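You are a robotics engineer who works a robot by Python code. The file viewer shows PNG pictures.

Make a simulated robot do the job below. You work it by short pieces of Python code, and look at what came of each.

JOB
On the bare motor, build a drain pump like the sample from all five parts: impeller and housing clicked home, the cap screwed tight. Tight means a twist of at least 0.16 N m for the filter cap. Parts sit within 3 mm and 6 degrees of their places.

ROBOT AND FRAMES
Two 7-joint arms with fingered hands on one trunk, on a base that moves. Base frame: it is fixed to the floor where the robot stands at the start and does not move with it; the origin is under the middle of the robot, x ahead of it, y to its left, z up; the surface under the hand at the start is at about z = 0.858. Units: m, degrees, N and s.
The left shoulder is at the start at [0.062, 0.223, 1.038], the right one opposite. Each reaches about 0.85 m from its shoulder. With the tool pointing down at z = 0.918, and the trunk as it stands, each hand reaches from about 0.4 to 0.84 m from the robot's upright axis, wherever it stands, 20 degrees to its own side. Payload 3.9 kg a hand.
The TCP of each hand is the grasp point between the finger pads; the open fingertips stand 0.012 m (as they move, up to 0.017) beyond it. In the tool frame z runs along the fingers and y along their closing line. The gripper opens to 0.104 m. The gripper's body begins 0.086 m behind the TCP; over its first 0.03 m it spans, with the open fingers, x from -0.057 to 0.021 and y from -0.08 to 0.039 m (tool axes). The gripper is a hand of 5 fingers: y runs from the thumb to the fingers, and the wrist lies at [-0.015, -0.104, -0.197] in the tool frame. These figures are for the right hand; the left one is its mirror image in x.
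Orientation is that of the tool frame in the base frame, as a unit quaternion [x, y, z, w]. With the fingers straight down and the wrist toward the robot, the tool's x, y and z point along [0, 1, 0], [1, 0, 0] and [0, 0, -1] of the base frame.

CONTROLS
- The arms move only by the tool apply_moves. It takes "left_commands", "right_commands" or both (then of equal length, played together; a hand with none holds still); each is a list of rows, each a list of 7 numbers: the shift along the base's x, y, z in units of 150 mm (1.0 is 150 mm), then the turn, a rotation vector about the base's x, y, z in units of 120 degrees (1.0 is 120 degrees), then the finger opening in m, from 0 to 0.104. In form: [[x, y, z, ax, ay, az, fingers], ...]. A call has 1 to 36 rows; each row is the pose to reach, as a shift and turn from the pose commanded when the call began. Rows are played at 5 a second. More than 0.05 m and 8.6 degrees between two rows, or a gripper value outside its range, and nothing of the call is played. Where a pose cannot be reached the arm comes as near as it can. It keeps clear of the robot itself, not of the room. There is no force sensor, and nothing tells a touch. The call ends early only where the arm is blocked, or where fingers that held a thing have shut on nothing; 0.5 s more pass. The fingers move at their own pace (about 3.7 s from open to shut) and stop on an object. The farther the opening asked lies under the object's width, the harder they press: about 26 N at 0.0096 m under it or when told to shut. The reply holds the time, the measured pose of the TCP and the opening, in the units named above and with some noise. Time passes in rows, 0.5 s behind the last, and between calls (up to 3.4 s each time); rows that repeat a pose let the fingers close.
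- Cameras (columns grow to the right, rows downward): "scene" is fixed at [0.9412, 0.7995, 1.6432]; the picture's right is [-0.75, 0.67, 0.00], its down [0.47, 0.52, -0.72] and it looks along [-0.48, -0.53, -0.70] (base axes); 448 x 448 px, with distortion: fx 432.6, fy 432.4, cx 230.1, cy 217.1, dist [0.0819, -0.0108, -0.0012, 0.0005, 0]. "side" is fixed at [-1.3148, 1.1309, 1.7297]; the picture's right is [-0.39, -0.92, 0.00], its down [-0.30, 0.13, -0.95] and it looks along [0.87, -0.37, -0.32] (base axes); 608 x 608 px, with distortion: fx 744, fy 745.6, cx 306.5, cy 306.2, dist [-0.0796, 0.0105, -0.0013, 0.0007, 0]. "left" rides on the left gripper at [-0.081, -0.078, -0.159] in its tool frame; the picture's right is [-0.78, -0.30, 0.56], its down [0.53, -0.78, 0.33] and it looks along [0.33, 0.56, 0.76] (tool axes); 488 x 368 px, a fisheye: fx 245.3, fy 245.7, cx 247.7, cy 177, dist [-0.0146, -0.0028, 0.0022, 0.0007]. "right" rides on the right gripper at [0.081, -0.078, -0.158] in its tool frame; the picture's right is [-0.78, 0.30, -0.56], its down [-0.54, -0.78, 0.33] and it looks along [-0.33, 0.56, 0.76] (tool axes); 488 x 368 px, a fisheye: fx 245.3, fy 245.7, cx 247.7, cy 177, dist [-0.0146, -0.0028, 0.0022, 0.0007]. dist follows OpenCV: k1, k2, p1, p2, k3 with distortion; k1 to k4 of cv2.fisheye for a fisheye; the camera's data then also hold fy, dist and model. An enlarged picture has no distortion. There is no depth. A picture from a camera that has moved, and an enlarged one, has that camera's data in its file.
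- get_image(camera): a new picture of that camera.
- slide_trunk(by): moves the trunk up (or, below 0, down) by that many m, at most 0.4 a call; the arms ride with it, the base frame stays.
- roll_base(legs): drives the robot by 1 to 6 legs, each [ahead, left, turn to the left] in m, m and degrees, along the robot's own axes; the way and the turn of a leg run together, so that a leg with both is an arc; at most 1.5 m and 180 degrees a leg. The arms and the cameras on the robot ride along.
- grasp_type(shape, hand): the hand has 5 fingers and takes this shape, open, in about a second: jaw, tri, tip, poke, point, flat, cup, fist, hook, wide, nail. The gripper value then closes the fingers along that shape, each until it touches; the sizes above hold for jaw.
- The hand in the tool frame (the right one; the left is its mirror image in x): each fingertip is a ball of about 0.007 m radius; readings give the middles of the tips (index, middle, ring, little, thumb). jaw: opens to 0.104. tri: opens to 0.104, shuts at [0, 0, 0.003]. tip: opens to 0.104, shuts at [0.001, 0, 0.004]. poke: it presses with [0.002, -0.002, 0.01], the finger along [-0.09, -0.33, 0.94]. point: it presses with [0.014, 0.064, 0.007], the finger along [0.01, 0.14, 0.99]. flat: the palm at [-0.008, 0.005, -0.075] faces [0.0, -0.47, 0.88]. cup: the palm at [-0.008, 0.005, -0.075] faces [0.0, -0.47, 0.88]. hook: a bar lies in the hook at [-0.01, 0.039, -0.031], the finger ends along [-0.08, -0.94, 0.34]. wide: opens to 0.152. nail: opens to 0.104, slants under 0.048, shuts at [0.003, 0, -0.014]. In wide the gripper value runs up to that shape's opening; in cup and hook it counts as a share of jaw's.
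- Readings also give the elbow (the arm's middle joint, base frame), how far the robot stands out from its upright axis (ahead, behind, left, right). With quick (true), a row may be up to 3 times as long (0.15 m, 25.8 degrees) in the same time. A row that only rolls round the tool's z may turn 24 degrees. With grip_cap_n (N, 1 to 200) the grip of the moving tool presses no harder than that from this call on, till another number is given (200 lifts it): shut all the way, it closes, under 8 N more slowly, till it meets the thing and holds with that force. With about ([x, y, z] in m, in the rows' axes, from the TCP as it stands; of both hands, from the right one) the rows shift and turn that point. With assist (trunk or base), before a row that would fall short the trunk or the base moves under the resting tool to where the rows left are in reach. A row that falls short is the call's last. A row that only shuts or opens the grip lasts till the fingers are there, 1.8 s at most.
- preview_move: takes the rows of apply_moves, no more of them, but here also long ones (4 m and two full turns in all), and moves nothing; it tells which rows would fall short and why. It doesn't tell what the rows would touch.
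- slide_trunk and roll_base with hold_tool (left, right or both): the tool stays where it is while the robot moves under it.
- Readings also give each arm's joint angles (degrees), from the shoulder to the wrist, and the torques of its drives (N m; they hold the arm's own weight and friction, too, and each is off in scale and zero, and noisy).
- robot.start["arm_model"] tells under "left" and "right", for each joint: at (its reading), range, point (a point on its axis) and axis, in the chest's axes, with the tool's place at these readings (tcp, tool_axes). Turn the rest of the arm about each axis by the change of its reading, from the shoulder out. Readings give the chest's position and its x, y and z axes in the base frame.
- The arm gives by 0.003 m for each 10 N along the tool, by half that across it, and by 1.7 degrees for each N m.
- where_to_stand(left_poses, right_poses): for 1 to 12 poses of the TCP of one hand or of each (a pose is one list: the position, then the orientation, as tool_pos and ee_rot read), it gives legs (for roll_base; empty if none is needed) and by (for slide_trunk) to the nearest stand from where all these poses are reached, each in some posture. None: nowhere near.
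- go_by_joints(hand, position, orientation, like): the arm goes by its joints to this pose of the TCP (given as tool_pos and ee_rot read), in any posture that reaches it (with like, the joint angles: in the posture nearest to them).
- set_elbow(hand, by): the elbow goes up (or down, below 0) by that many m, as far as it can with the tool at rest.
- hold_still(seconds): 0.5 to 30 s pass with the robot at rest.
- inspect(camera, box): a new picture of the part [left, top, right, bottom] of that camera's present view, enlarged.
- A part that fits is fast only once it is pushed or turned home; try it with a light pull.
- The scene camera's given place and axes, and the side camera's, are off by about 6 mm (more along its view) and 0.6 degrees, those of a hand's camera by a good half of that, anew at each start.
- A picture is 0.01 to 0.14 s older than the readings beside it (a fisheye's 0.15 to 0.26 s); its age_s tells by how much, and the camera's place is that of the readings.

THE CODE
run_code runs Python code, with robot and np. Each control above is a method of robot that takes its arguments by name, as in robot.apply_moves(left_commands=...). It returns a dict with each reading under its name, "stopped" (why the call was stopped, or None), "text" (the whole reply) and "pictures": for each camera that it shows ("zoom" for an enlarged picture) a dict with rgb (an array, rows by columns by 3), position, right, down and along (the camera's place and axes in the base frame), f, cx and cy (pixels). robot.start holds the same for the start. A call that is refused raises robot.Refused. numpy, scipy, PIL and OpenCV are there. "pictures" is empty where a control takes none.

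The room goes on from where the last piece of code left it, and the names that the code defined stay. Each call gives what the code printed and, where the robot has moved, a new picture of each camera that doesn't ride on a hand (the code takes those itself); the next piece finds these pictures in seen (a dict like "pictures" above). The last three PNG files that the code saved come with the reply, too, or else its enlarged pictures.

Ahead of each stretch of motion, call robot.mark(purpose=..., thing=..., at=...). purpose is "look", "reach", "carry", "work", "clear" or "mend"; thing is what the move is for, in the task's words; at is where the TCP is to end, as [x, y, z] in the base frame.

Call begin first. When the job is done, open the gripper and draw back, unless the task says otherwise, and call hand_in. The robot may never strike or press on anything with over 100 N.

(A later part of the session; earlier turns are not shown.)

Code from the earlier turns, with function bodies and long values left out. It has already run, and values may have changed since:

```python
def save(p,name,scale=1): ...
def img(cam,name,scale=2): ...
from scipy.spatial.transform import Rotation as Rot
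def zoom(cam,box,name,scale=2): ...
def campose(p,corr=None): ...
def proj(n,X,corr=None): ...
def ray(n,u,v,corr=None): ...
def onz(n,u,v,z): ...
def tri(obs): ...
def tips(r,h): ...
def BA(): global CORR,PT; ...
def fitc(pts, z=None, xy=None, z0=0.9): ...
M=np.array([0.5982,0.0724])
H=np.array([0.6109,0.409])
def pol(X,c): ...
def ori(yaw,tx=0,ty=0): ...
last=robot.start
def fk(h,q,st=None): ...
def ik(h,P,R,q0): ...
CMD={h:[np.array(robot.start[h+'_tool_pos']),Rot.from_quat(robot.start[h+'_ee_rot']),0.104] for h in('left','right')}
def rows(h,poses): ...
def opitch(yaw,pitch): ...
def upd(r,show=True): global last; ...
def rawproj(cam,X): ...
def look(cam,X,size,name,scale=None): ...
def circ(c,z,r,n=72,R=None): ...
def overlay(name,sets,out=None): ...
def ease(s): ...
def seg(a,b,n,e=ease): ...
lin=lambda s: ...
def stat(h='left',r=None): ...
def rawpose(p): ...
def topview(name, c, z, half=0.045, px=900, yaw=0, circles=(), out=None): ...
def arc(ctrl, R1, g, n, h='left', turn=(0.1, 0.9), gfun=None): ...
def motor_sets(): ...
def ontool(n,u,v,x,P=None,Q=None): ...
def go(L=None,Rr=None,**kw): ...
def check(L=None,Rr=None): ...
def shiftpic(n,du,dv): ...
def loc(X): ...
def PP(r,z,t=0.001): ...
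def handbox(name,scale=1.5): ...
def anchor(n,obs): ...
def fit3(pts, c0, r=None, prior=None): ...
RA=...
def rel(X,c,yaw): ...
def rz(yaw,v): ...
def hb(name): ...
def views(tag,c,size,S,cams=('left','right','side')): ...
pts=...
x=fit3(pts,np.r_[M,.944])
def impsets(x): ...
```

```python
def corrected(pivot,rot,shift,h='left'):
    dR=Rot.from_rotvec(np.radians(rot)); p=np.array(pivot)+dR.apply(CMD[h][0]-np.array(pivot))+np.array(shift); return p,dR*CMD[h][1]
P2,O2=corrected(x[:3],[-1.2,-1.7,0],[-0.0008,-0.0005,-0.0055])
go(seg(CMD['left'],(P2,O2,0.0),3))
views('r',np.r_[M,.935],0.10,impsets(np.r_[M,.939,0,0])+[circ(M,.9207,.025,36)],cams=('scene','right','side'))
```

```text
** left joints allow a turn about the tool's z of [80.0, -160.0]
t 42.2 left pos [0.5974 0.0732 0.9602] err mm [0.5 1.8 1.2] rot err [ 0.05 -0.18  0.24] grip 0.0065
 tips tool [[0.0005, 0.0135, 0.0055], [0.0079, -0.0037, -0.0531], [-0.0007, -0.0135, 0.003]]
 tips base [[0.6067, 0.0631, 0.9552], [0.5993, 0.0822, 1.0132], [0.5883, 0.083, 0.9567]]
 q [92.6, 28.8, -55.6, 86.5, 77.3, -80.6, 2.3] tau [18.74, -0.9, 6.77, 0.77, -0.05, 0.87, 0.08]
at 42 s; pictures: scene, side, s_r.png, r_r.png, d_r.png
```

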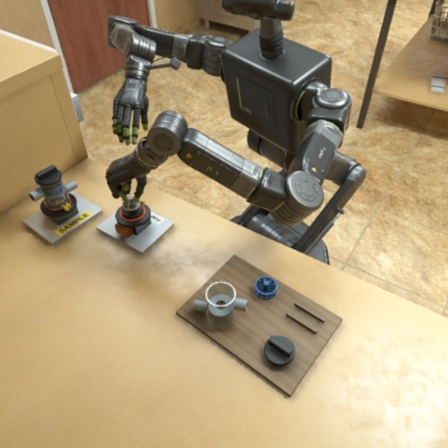

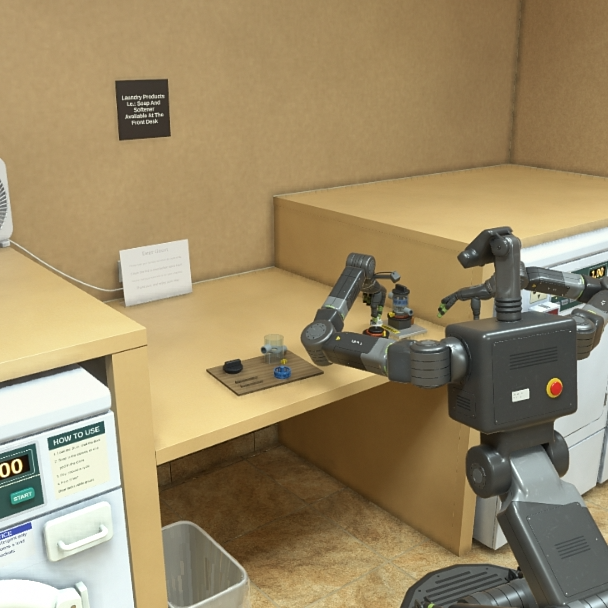

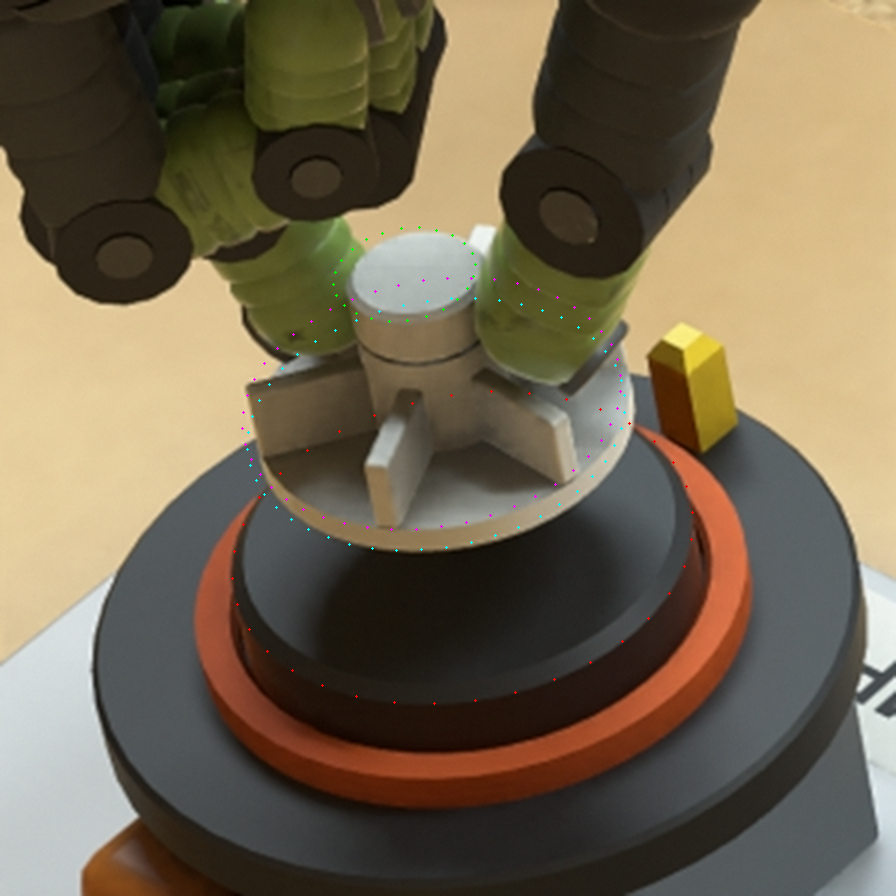

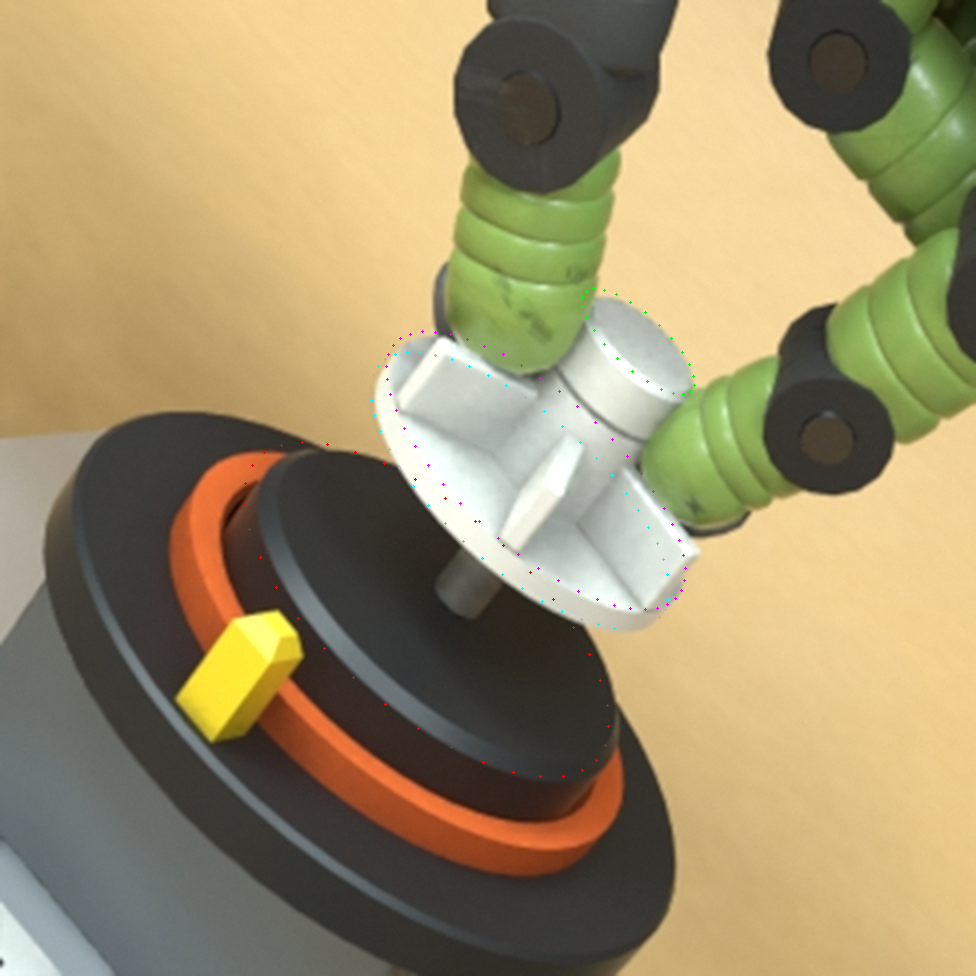

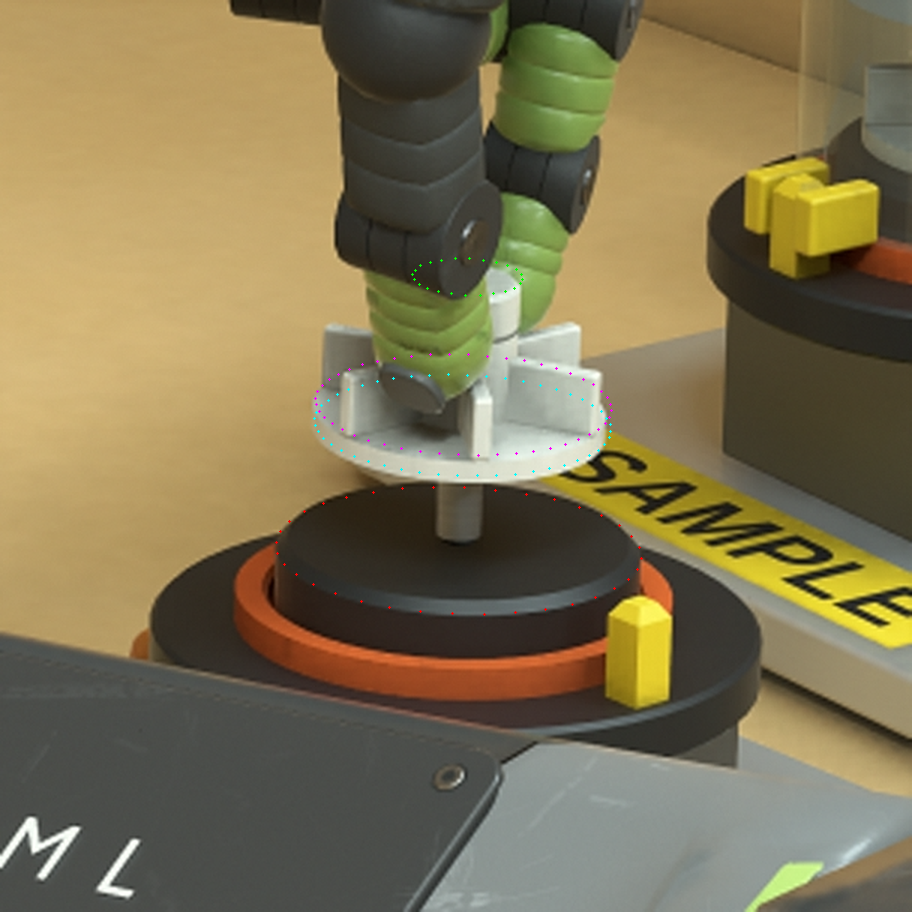

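```python
SM=[0.7124,-0.0785]
print('sample imp disc top',fitc({'s_sample2':[(420,562),(551,478),(330,512)],'d_sample2':[(440,522),(364,497)]},xy=SM,z0=.927))
print('sample flange top',fitc({'d_sample2':[(450,627)]},xy=SM,z=.9098),'ring top',fitc({'d_sample2':[(460,584)],'s_sample2':[(400,640)]},xy=SM,z0=.915))
P3=P2+[0.0005,-0.0004,-0.0145]
robot.mark(purpose='work',thing='impeller',at=P3.tolist())
a=(P2+[0.0005,-0.0004,-0.001],O2,0.0)
go([a]+seg(a,(P3,O2,0.0),6))
views('s',np.r_[M,.935],0.10,impsets(np.r_[M,.924,0,0]),cams=('scene','right','side'))
```

```text
sample imp disc top (array([ 0.7124, -0.0785,  0.926 ,  0.0203]), np.float64(0.5560519429302981))
sample flange top (array([ 0.7124, -0.0785,  0.9098,  0.0426]), np.float64(6.938893903907228e-15)) ring top (array([ 0.7124, -0.0785,  0.9152,  0.0298]), np.float64(8.673617379884035e-14))
** left joints allow a turn about the tool's z of [80.0, -160.0]
t 43.9 left pos [0.5969 0.0715 0.946 ] err mm [-0.5  0.5  1.5] rot err [ 0.05 -0.18  0.24] grip 0.0064
 tips tool [[0.0005, 0.0135, 0.0055], [0.0079, -0.0037, -0.0531], [-0.0007, -0.0135, 0.003]]
 tips base [[0.6062, 0.0614, 0.941], [0.5988, 0.0805, 0.999], [0.5878, 0.0813, 0.9425]]
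 q [91.0, 29.1, -56.0, 87.4, 76.3, -79.4, 2.4] tau [17.45, -0.95, 6.22, 1.34, 0.18, 0.58, 0.18]
at 44 s; pictures: scene, side, s_s.png, r_s.png, d_s.png
```

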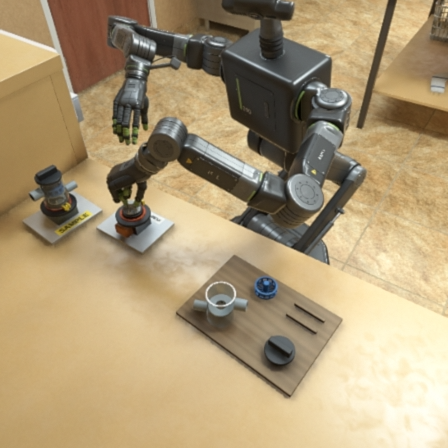

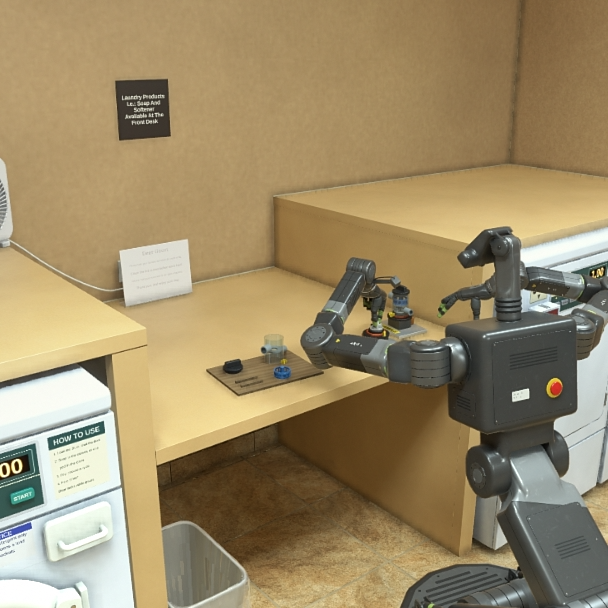

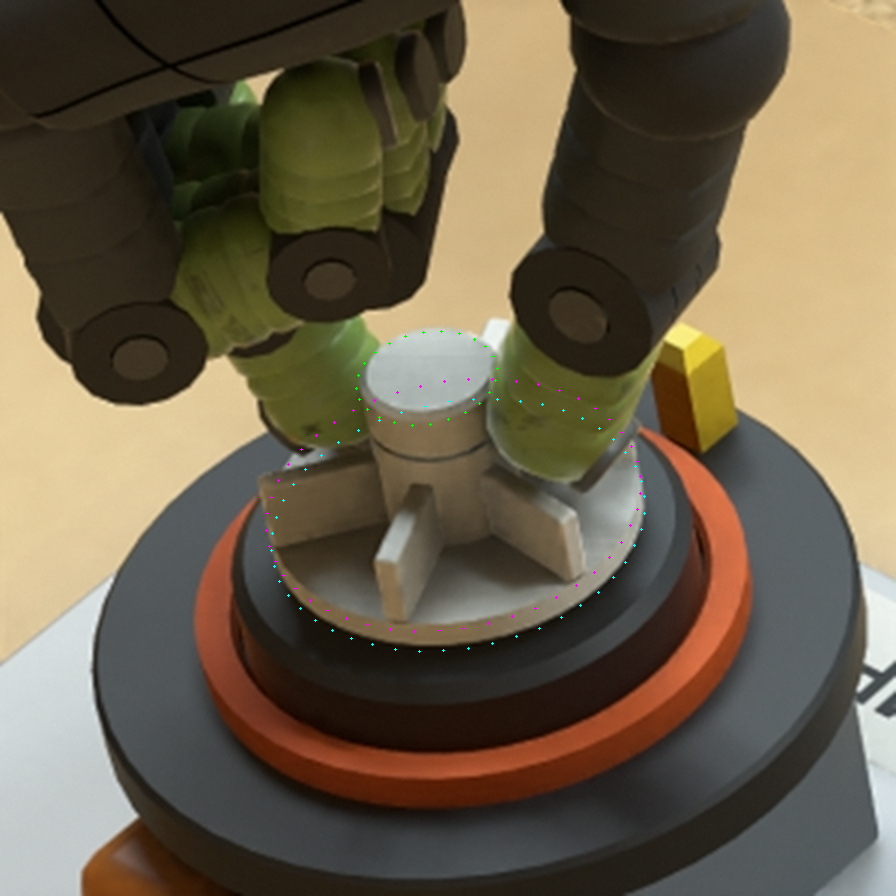

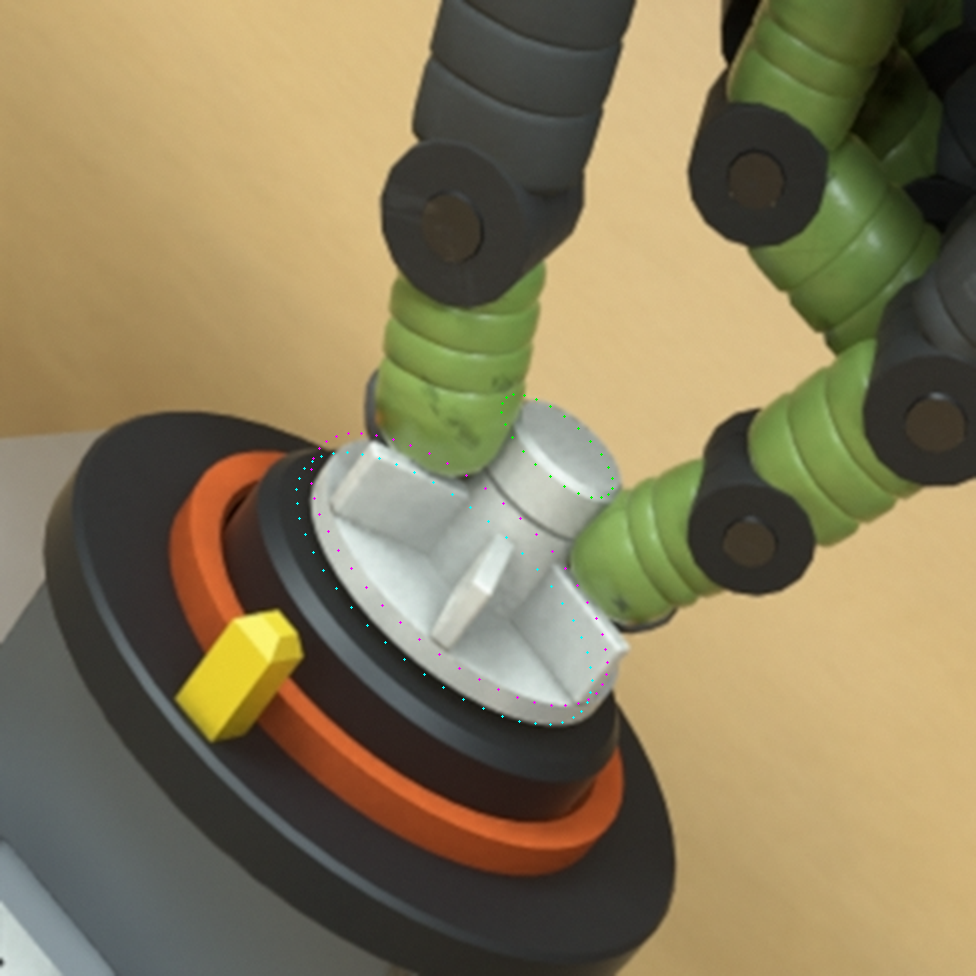

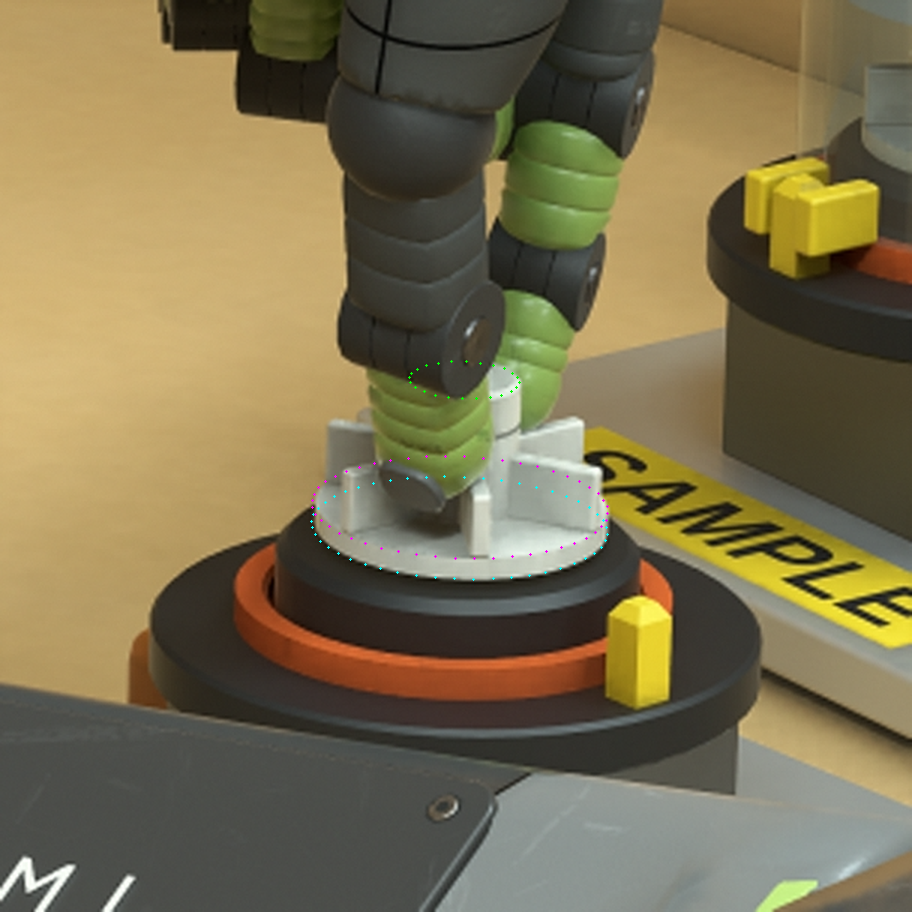

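```python
def force(tau0,h='left'):
    q=np.array(last[h+'_joint angles']); p,R_,pts,ax=fk(h,q)
    J=np.array([np.cross(ax[i],p-pts[i]) for i in range(7)]); w=1/np.array([.5,.5,.3,.3,.1,.1,.05])
    d=np.array(last[h+'_joint torques'])-tau0
    F=np.linalg.lstsq(J*w[:,None],d*w,rcond=None)[0]; print('force by hand',F.round(1),'dtau',d.round(2)); return F
tau0=np.array([18.2,-0.6,6.66,1.1,0.05,0.74,0.14])
go(seg(CMD['left'],(P3+[0,0,-0.0075],O2,0.0),5),grip_cap_n=12); force(tau0)
views('t',np.r_[M,.935],0.10,impsets(np.r_[M,.923,0,0]),cams=('scene','right','side'))
```

```text
** left joints allow a turn about the tool's z of [80.0, -160.0]
t 45.2 left pos [0.5982 0.0716 0.9428] err mm [0.8 0.6 5.8] rot err [-0.15 -0.62  0.24] grip 0.0087
 tips tool [[-0.001, 0.0118, 0.0041], [0.0082, -0.002, -0.0582], [0.0013, -0.0117, 0.0038]]
 tips base [[0.6052, 0.0619, 0.9392], [0.6008, 0.0798, 1.001], [0.5918, 0.0813, 0.9385]]
 q [90.5, 29.2, -55.9, 87.6, 75.9, -78.8, 2.3] tau [12.87, -0.61, 3.39, 1.14, 0.53, -0.32, 0.13]
force by hand [-2.2 -0.7 -8.5] dtau [-5.33 -0.01 -3.27  0.04  0.48 -1.06 -0.01]
at 45 s; pictures: scene, side, s_t.png, r_t.png, d_t.png
```

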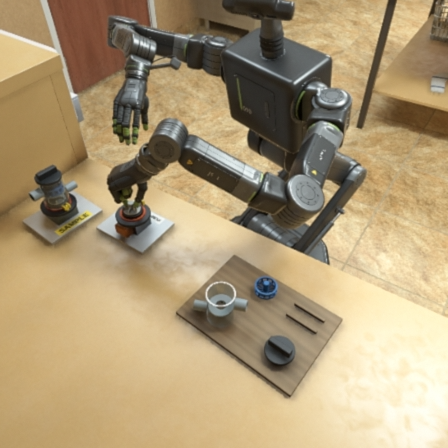

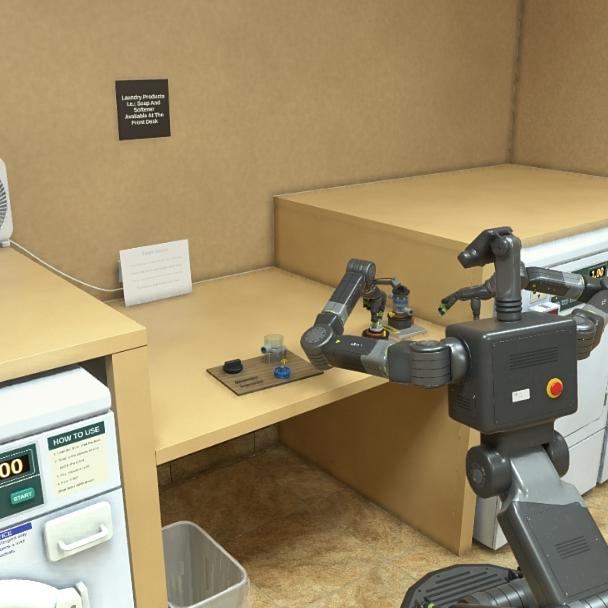

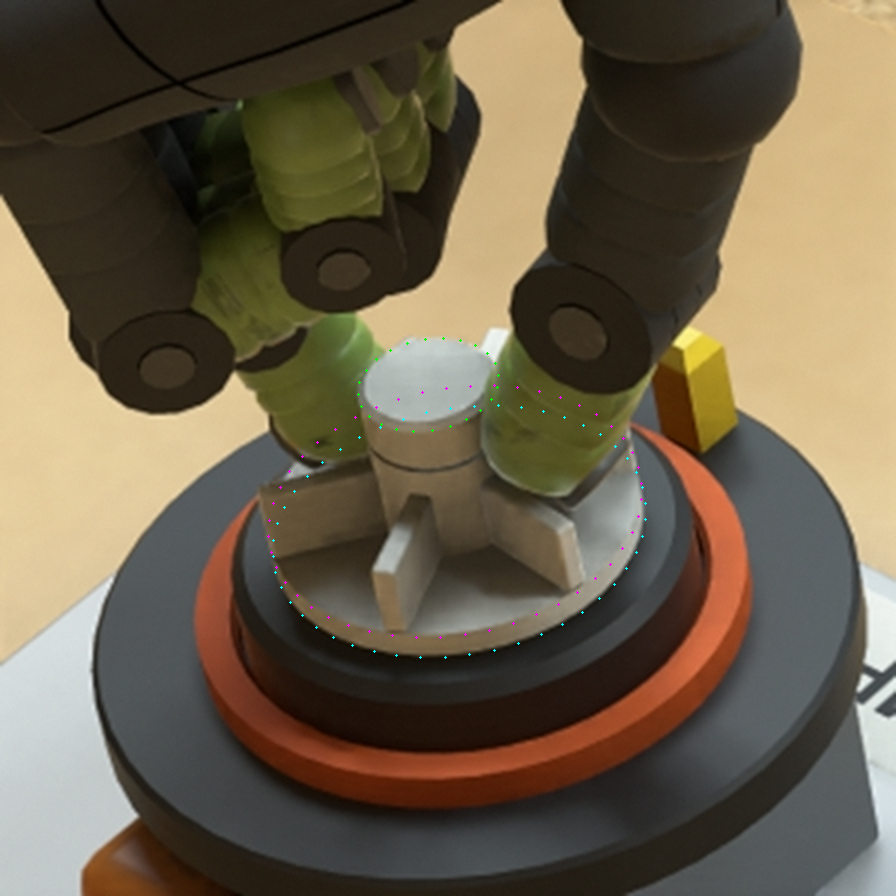

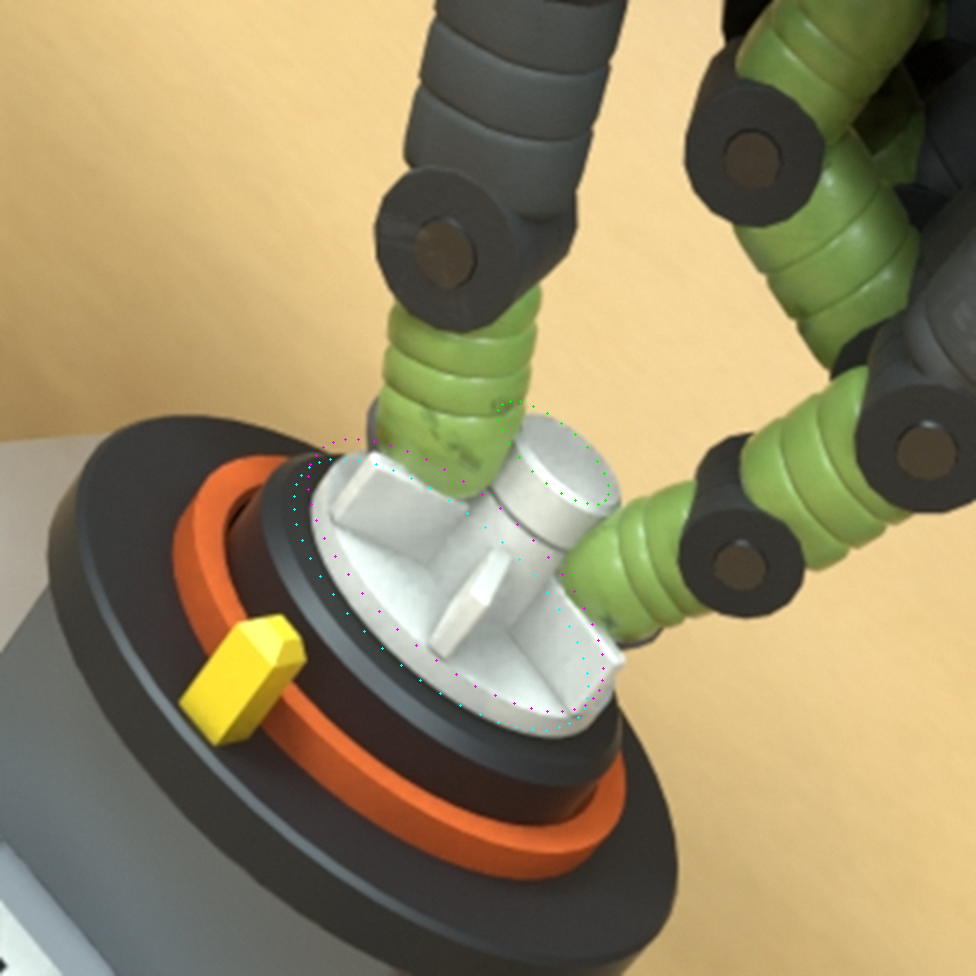

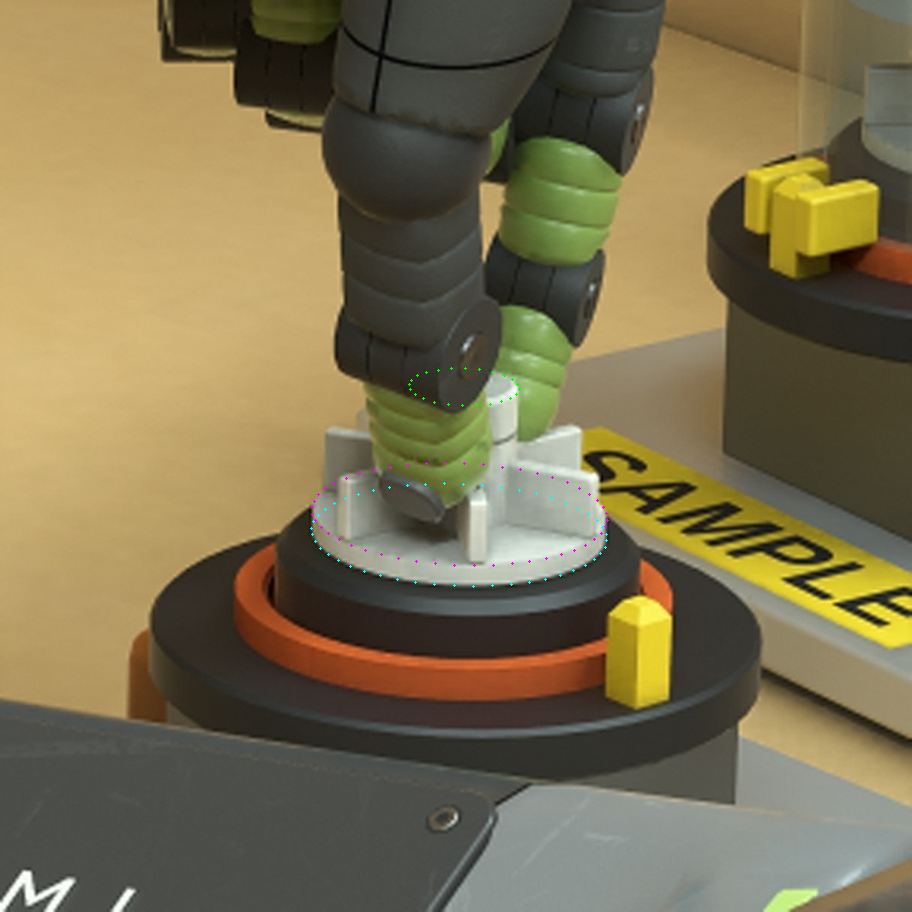

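```python
P4=P3+[0,0,0.0025]
robot.mark(purpose='work',thing='impeller',at=P4.tolist())
go(seg(CMD['left'],(P4,O2,0.0),4),grip_cap_n=4); force(tau0)
views('u',np.r_[M,.935],0.10,impsets(np.r_[M,.923,0,0]),cams=('scene','side'))
```

```text
** left joints allow a turn about the tool's z of [80.0, -160.0]
t 46.5 left pos [0.5959 0.0714 0.9453] err mm [-1.5  0.4 -1.7] rot err [ 0.05 -0.18  0.14] grip 0.0087
 tips tool [[-0.001, 0.0133, 0.0048], [0.0086, -0.0033, -0.0555], [-0.0001, -0.0129, 0.0035]]
 tips base [[0.6039, 0.0605, 0.941], [0.5985, 0.0806, 1.0007], [0.5876, 0.0811, 0.9413]]
 q [91.0, 29.0, -55.8, 87.4, 76.3, -79.6, 2.4] tau [20.49, -0.14, 8.79, 2.05, 0.26, 1.28, 0.24]
force by hand [-1.  -0.   5.5] dtau [2.29 0.46 2.13 0.95 0.21 0.54 0.1 ]
at 47 s; pictures: scene, side, s_u.png, d_u.png
```

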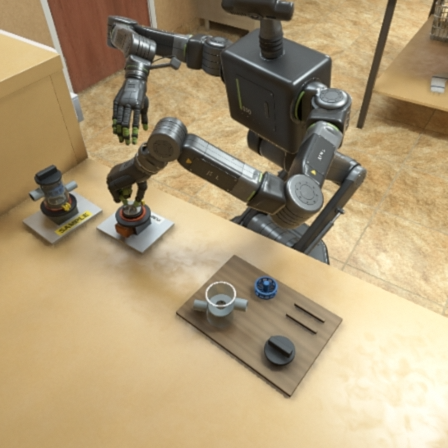

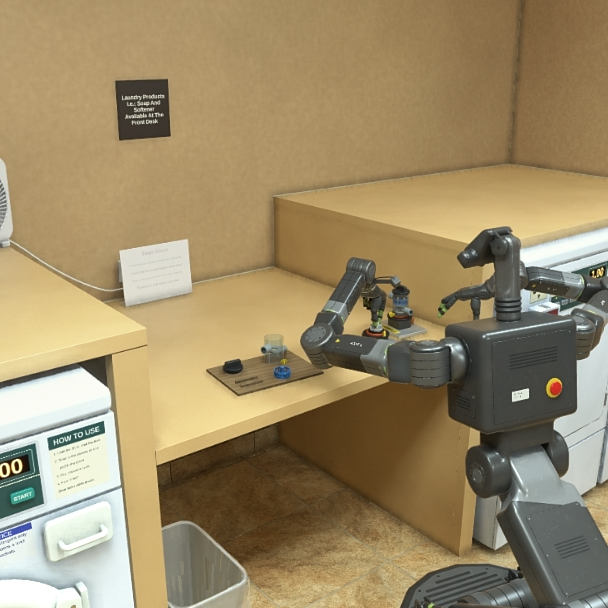

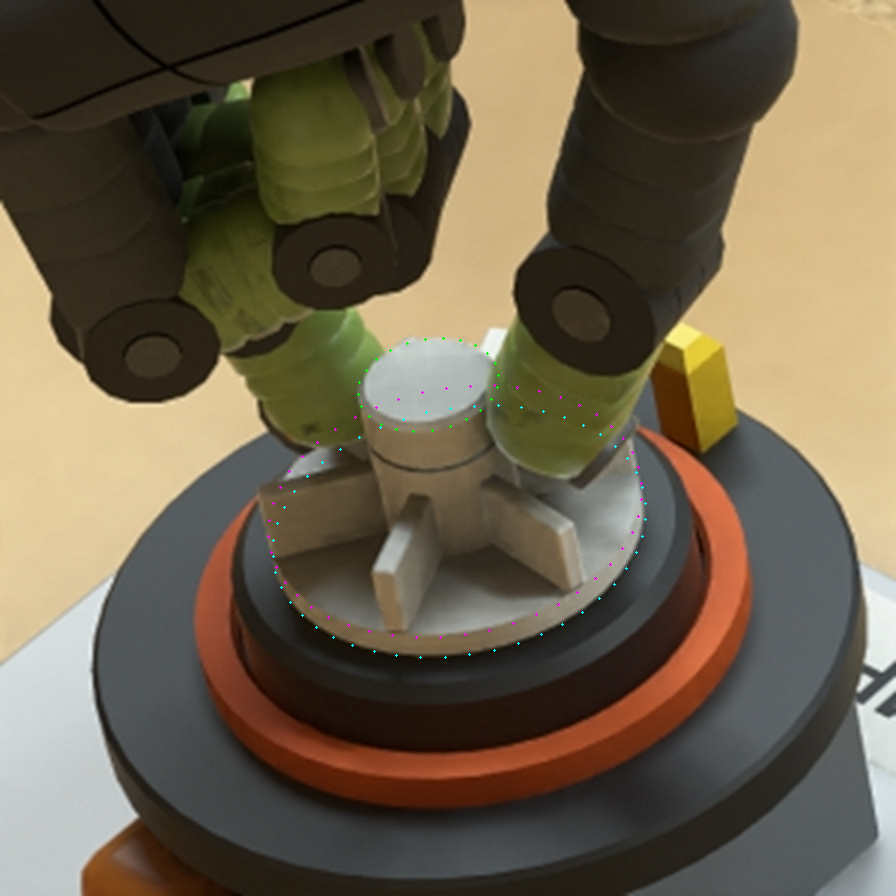

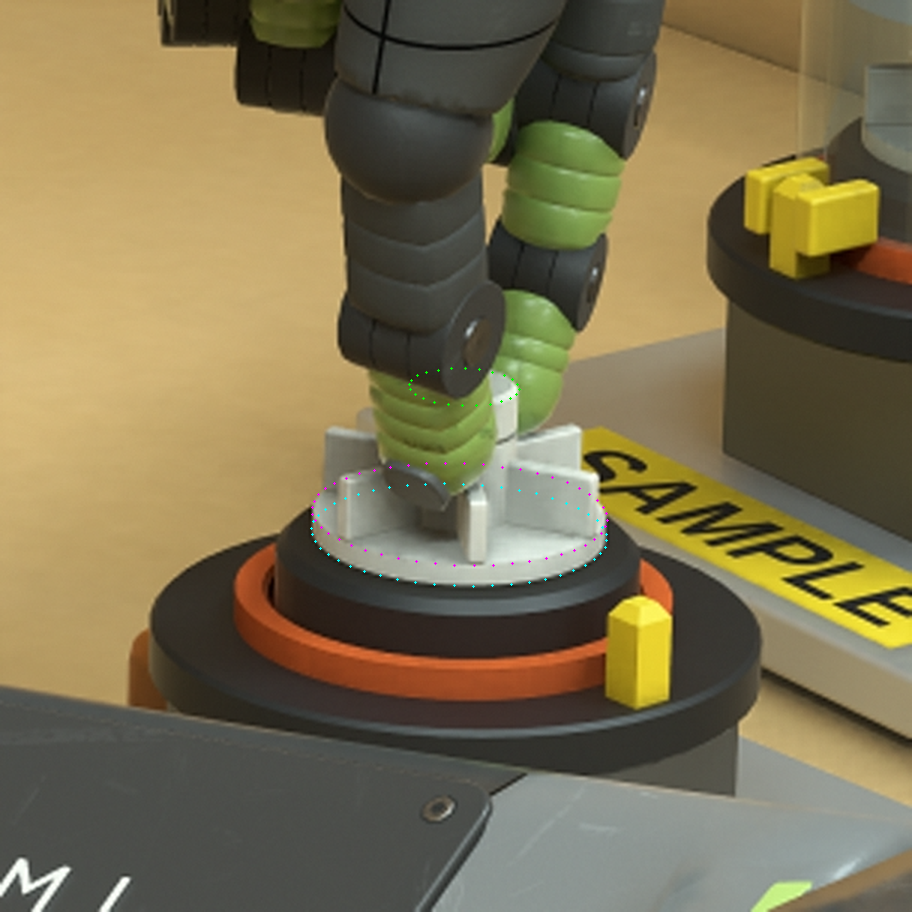

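```python
Pu=P4+[0.001,0.015,0.04]
robot.mark(purpose='clear',thing='impeller',at=Pu.tolist())
L=[(P4+[0,0,-.0005],O2,0.04),(P4+[0,0,.0005],O2,0.04)]+arc([P4+[0,0,.03],Pu],O2,0.06,4)
go(L)
robot.mark(purpose='reach',thing='housing',at=[float(H[0]),float(H[1]),0.930])
upd(robot.grasp_type(shape='tri',hand='left'),False)
O=ori(2); Pa=np.r_[H,0.930]
L=arc([np.r_[0.605,0.27,1.0],np.r_[H,1.0],np.r_[H,.96],Pa],O,0.074,16,turn=(0,0.8))
check(L); go(L)
T=tips(last,'left')[[0,1,4]]
S=[circ(H,.9394,.0296),T]
views('v',np.r_[H,.915],0.14,S)
```

```text
** left joints allow a turn about the tool's z of [80.0, -160.0]
t 49.3 left pos [0.5984 0.0873 0.9877] err mm [-0.   1.3  0.7] rot err [-0.05 -0.22  0.13] grip 0.0583
 tips tool [[0.0, 0.037, 0.0035], [0.0091, -0.0032, -0.0468], [0.0003, -0.0386, 0.0027]]
 tips base [[0.6223, 0.059, 0.9856], [0.6017, 0.0966, 1.0344], [0.5739, 0.1169, 0.9835]]
 q [95.8, 29.3, -54.7, 84.2, 79.9, -82.9, 0.6] tau [18.61, -0.6, 6.44, 0.6, -0.09, 0.91, 0.08]
** left joints allow a turn about the tool's z of [80.0, -130.0]
t 54.5 left pos [0.6108 0.4105 0.9293] err mm [-0.1  1.5 -0.7] rot err [-0.16 -0.16  0.11] grip 0.0724
 tips tool [[-0.0085, 0.0443, 0.0044], [0.0089, 0.0442, 0.0037], [0.0004, -0.0456, 0.0029]]
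 tips base [[0.6554, 0.4036, 0.925], [0.6547, 0.421, 0.9257], [0.5652, 0.4092, 0.9263]]
 q [87.1, 60.2, -53.0, 84.7, 66.8, -79.6, 20.7] tau [15.45, 1.75, 7.09, 1.26, -0.35, 0.67, 0.17]
at 55 s; pictures: scene, side, l_v.png, r_v.png, d_v.png
```

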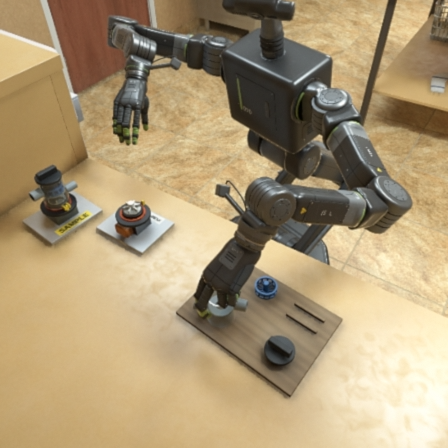

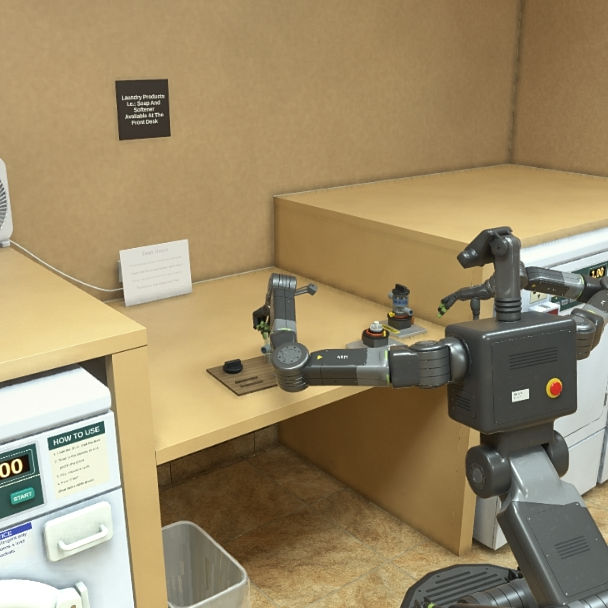

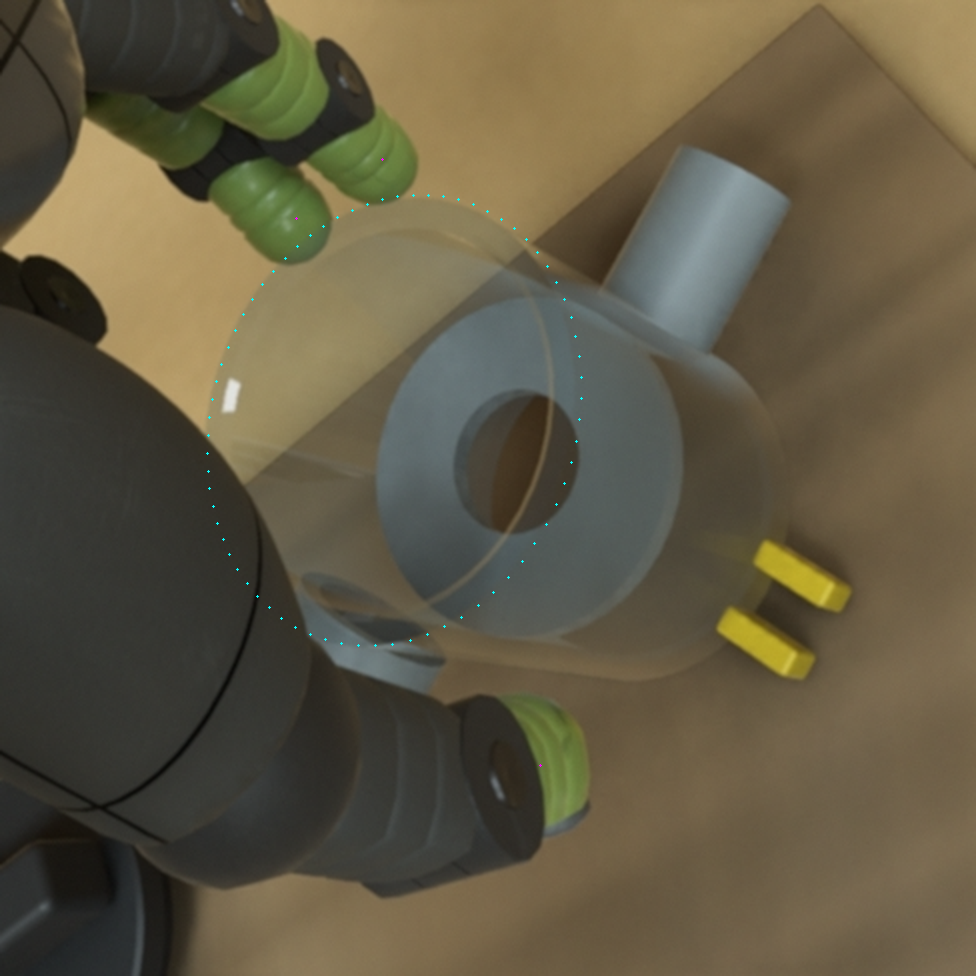

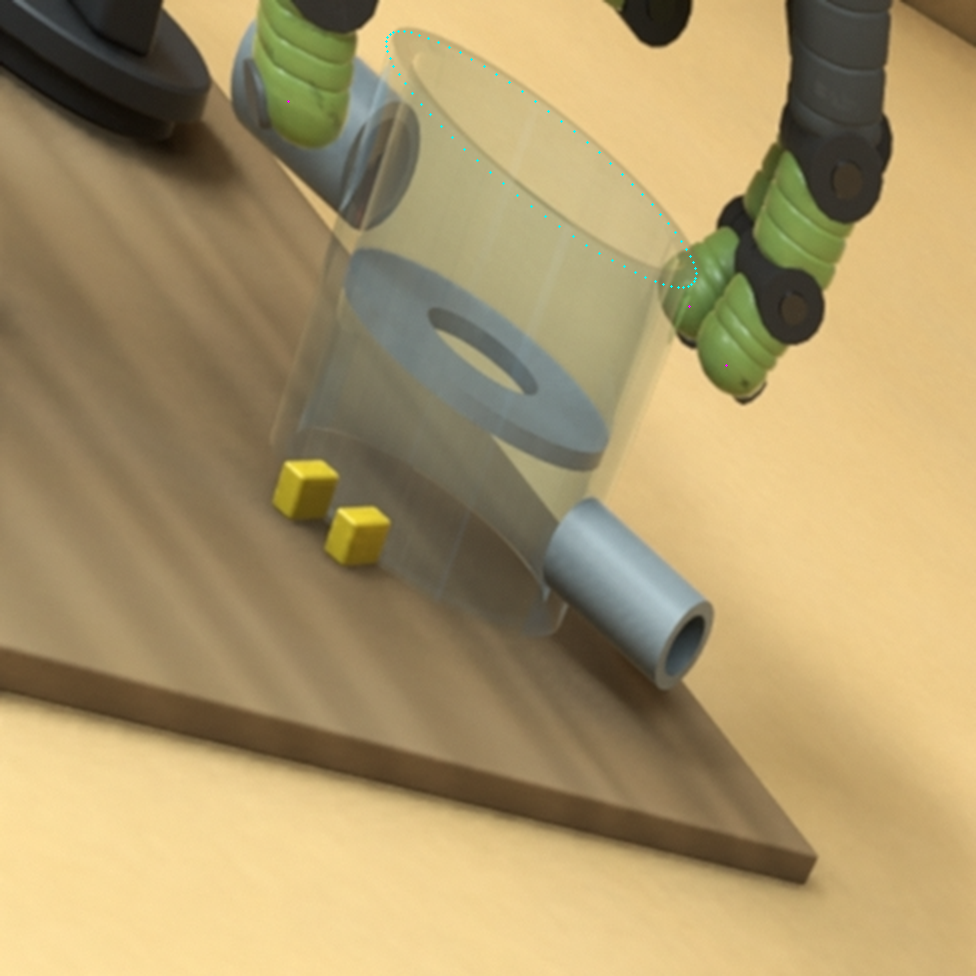

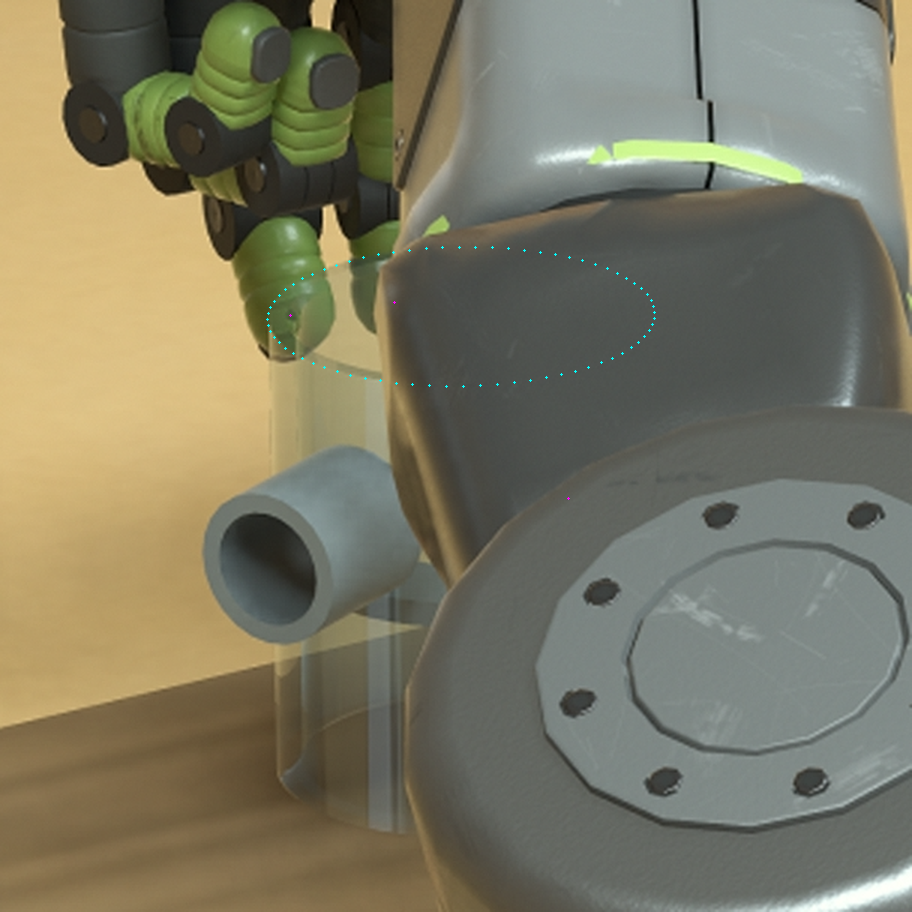

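```python
Pg=CMD['left'][0]+[0,-0.0019,0.001]
go([(Pg,O,0.070),(Pg,O,0.070),(Pg,O,0.04)],grip_cap_n=12)
def hb2(name): return zoom('left',[190,140,370,320],name,1.5)
hb2('l_w0')
robot.mark(purpose='carry',thing='housing',at=[float(M[0]),float(M[1]),0.981])
go(seg(CMD['left'],(Pg+[0,0,.03],O,0.04),5))
hb2('l_w1')
look('right',np.r_[H,.935],0.15,'r_w',1.5)
```

```text
** left joints allow a turn about the tool's z of [80.0, -130.0]
t 56.3 left pos [0.6108 0.4085 0.9312] err mm [-0.1  1.4  0.2] rot err [-0.16 -0.16  0.11] grip 0.0515
 tips tool [[-0.0087, 0.0341, 0.0034], [0.0099, 0.0341, 0.0039], [0.0004, -0.0333, 0.0035]]
 tips base [[0.6452, 0.4011, 0.9279], [0.6445, 0.4196, 0.9274], [0.5775, 0.4077, 0.9276]]
 q [87.3, 59.9, -53.0, 84.8, 66.7, -79.8, 21.0] tau [15.25, 2.08, 6.93, 0.72, -0.27, 0.55, 0.11]
** left joints allow a turn about the tool's z of [80.0, -130.0]
t 57.6 left pos [0.6102 0.4068 0.9609] err mm [-0.7 -0.3 -0.1] rot err [-0.16 -0.16  0.11] grip 0.0514
 tips tool [[-0.0087, 0.0341, 0.0034], [0.0099, 0.0341, 0.0039], [0.0004, -0.0333, 0.0035]]
 tips base [[0.6446, 0.3994, 0.9576], [0.6439, 0.4179, 0.9571], [0.5769, 0.406, 0.9573]]
 q [90.7, 58.6, -52.1, 83.5, 67.0, -83.7, 20.2] tau [15.77, 1.11, 7.16, 1.18, -0.35, 0.77, 0.17]
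at 58 s; pictures: scene, side, l_w0.png, l_w1.png, r_w.png
```

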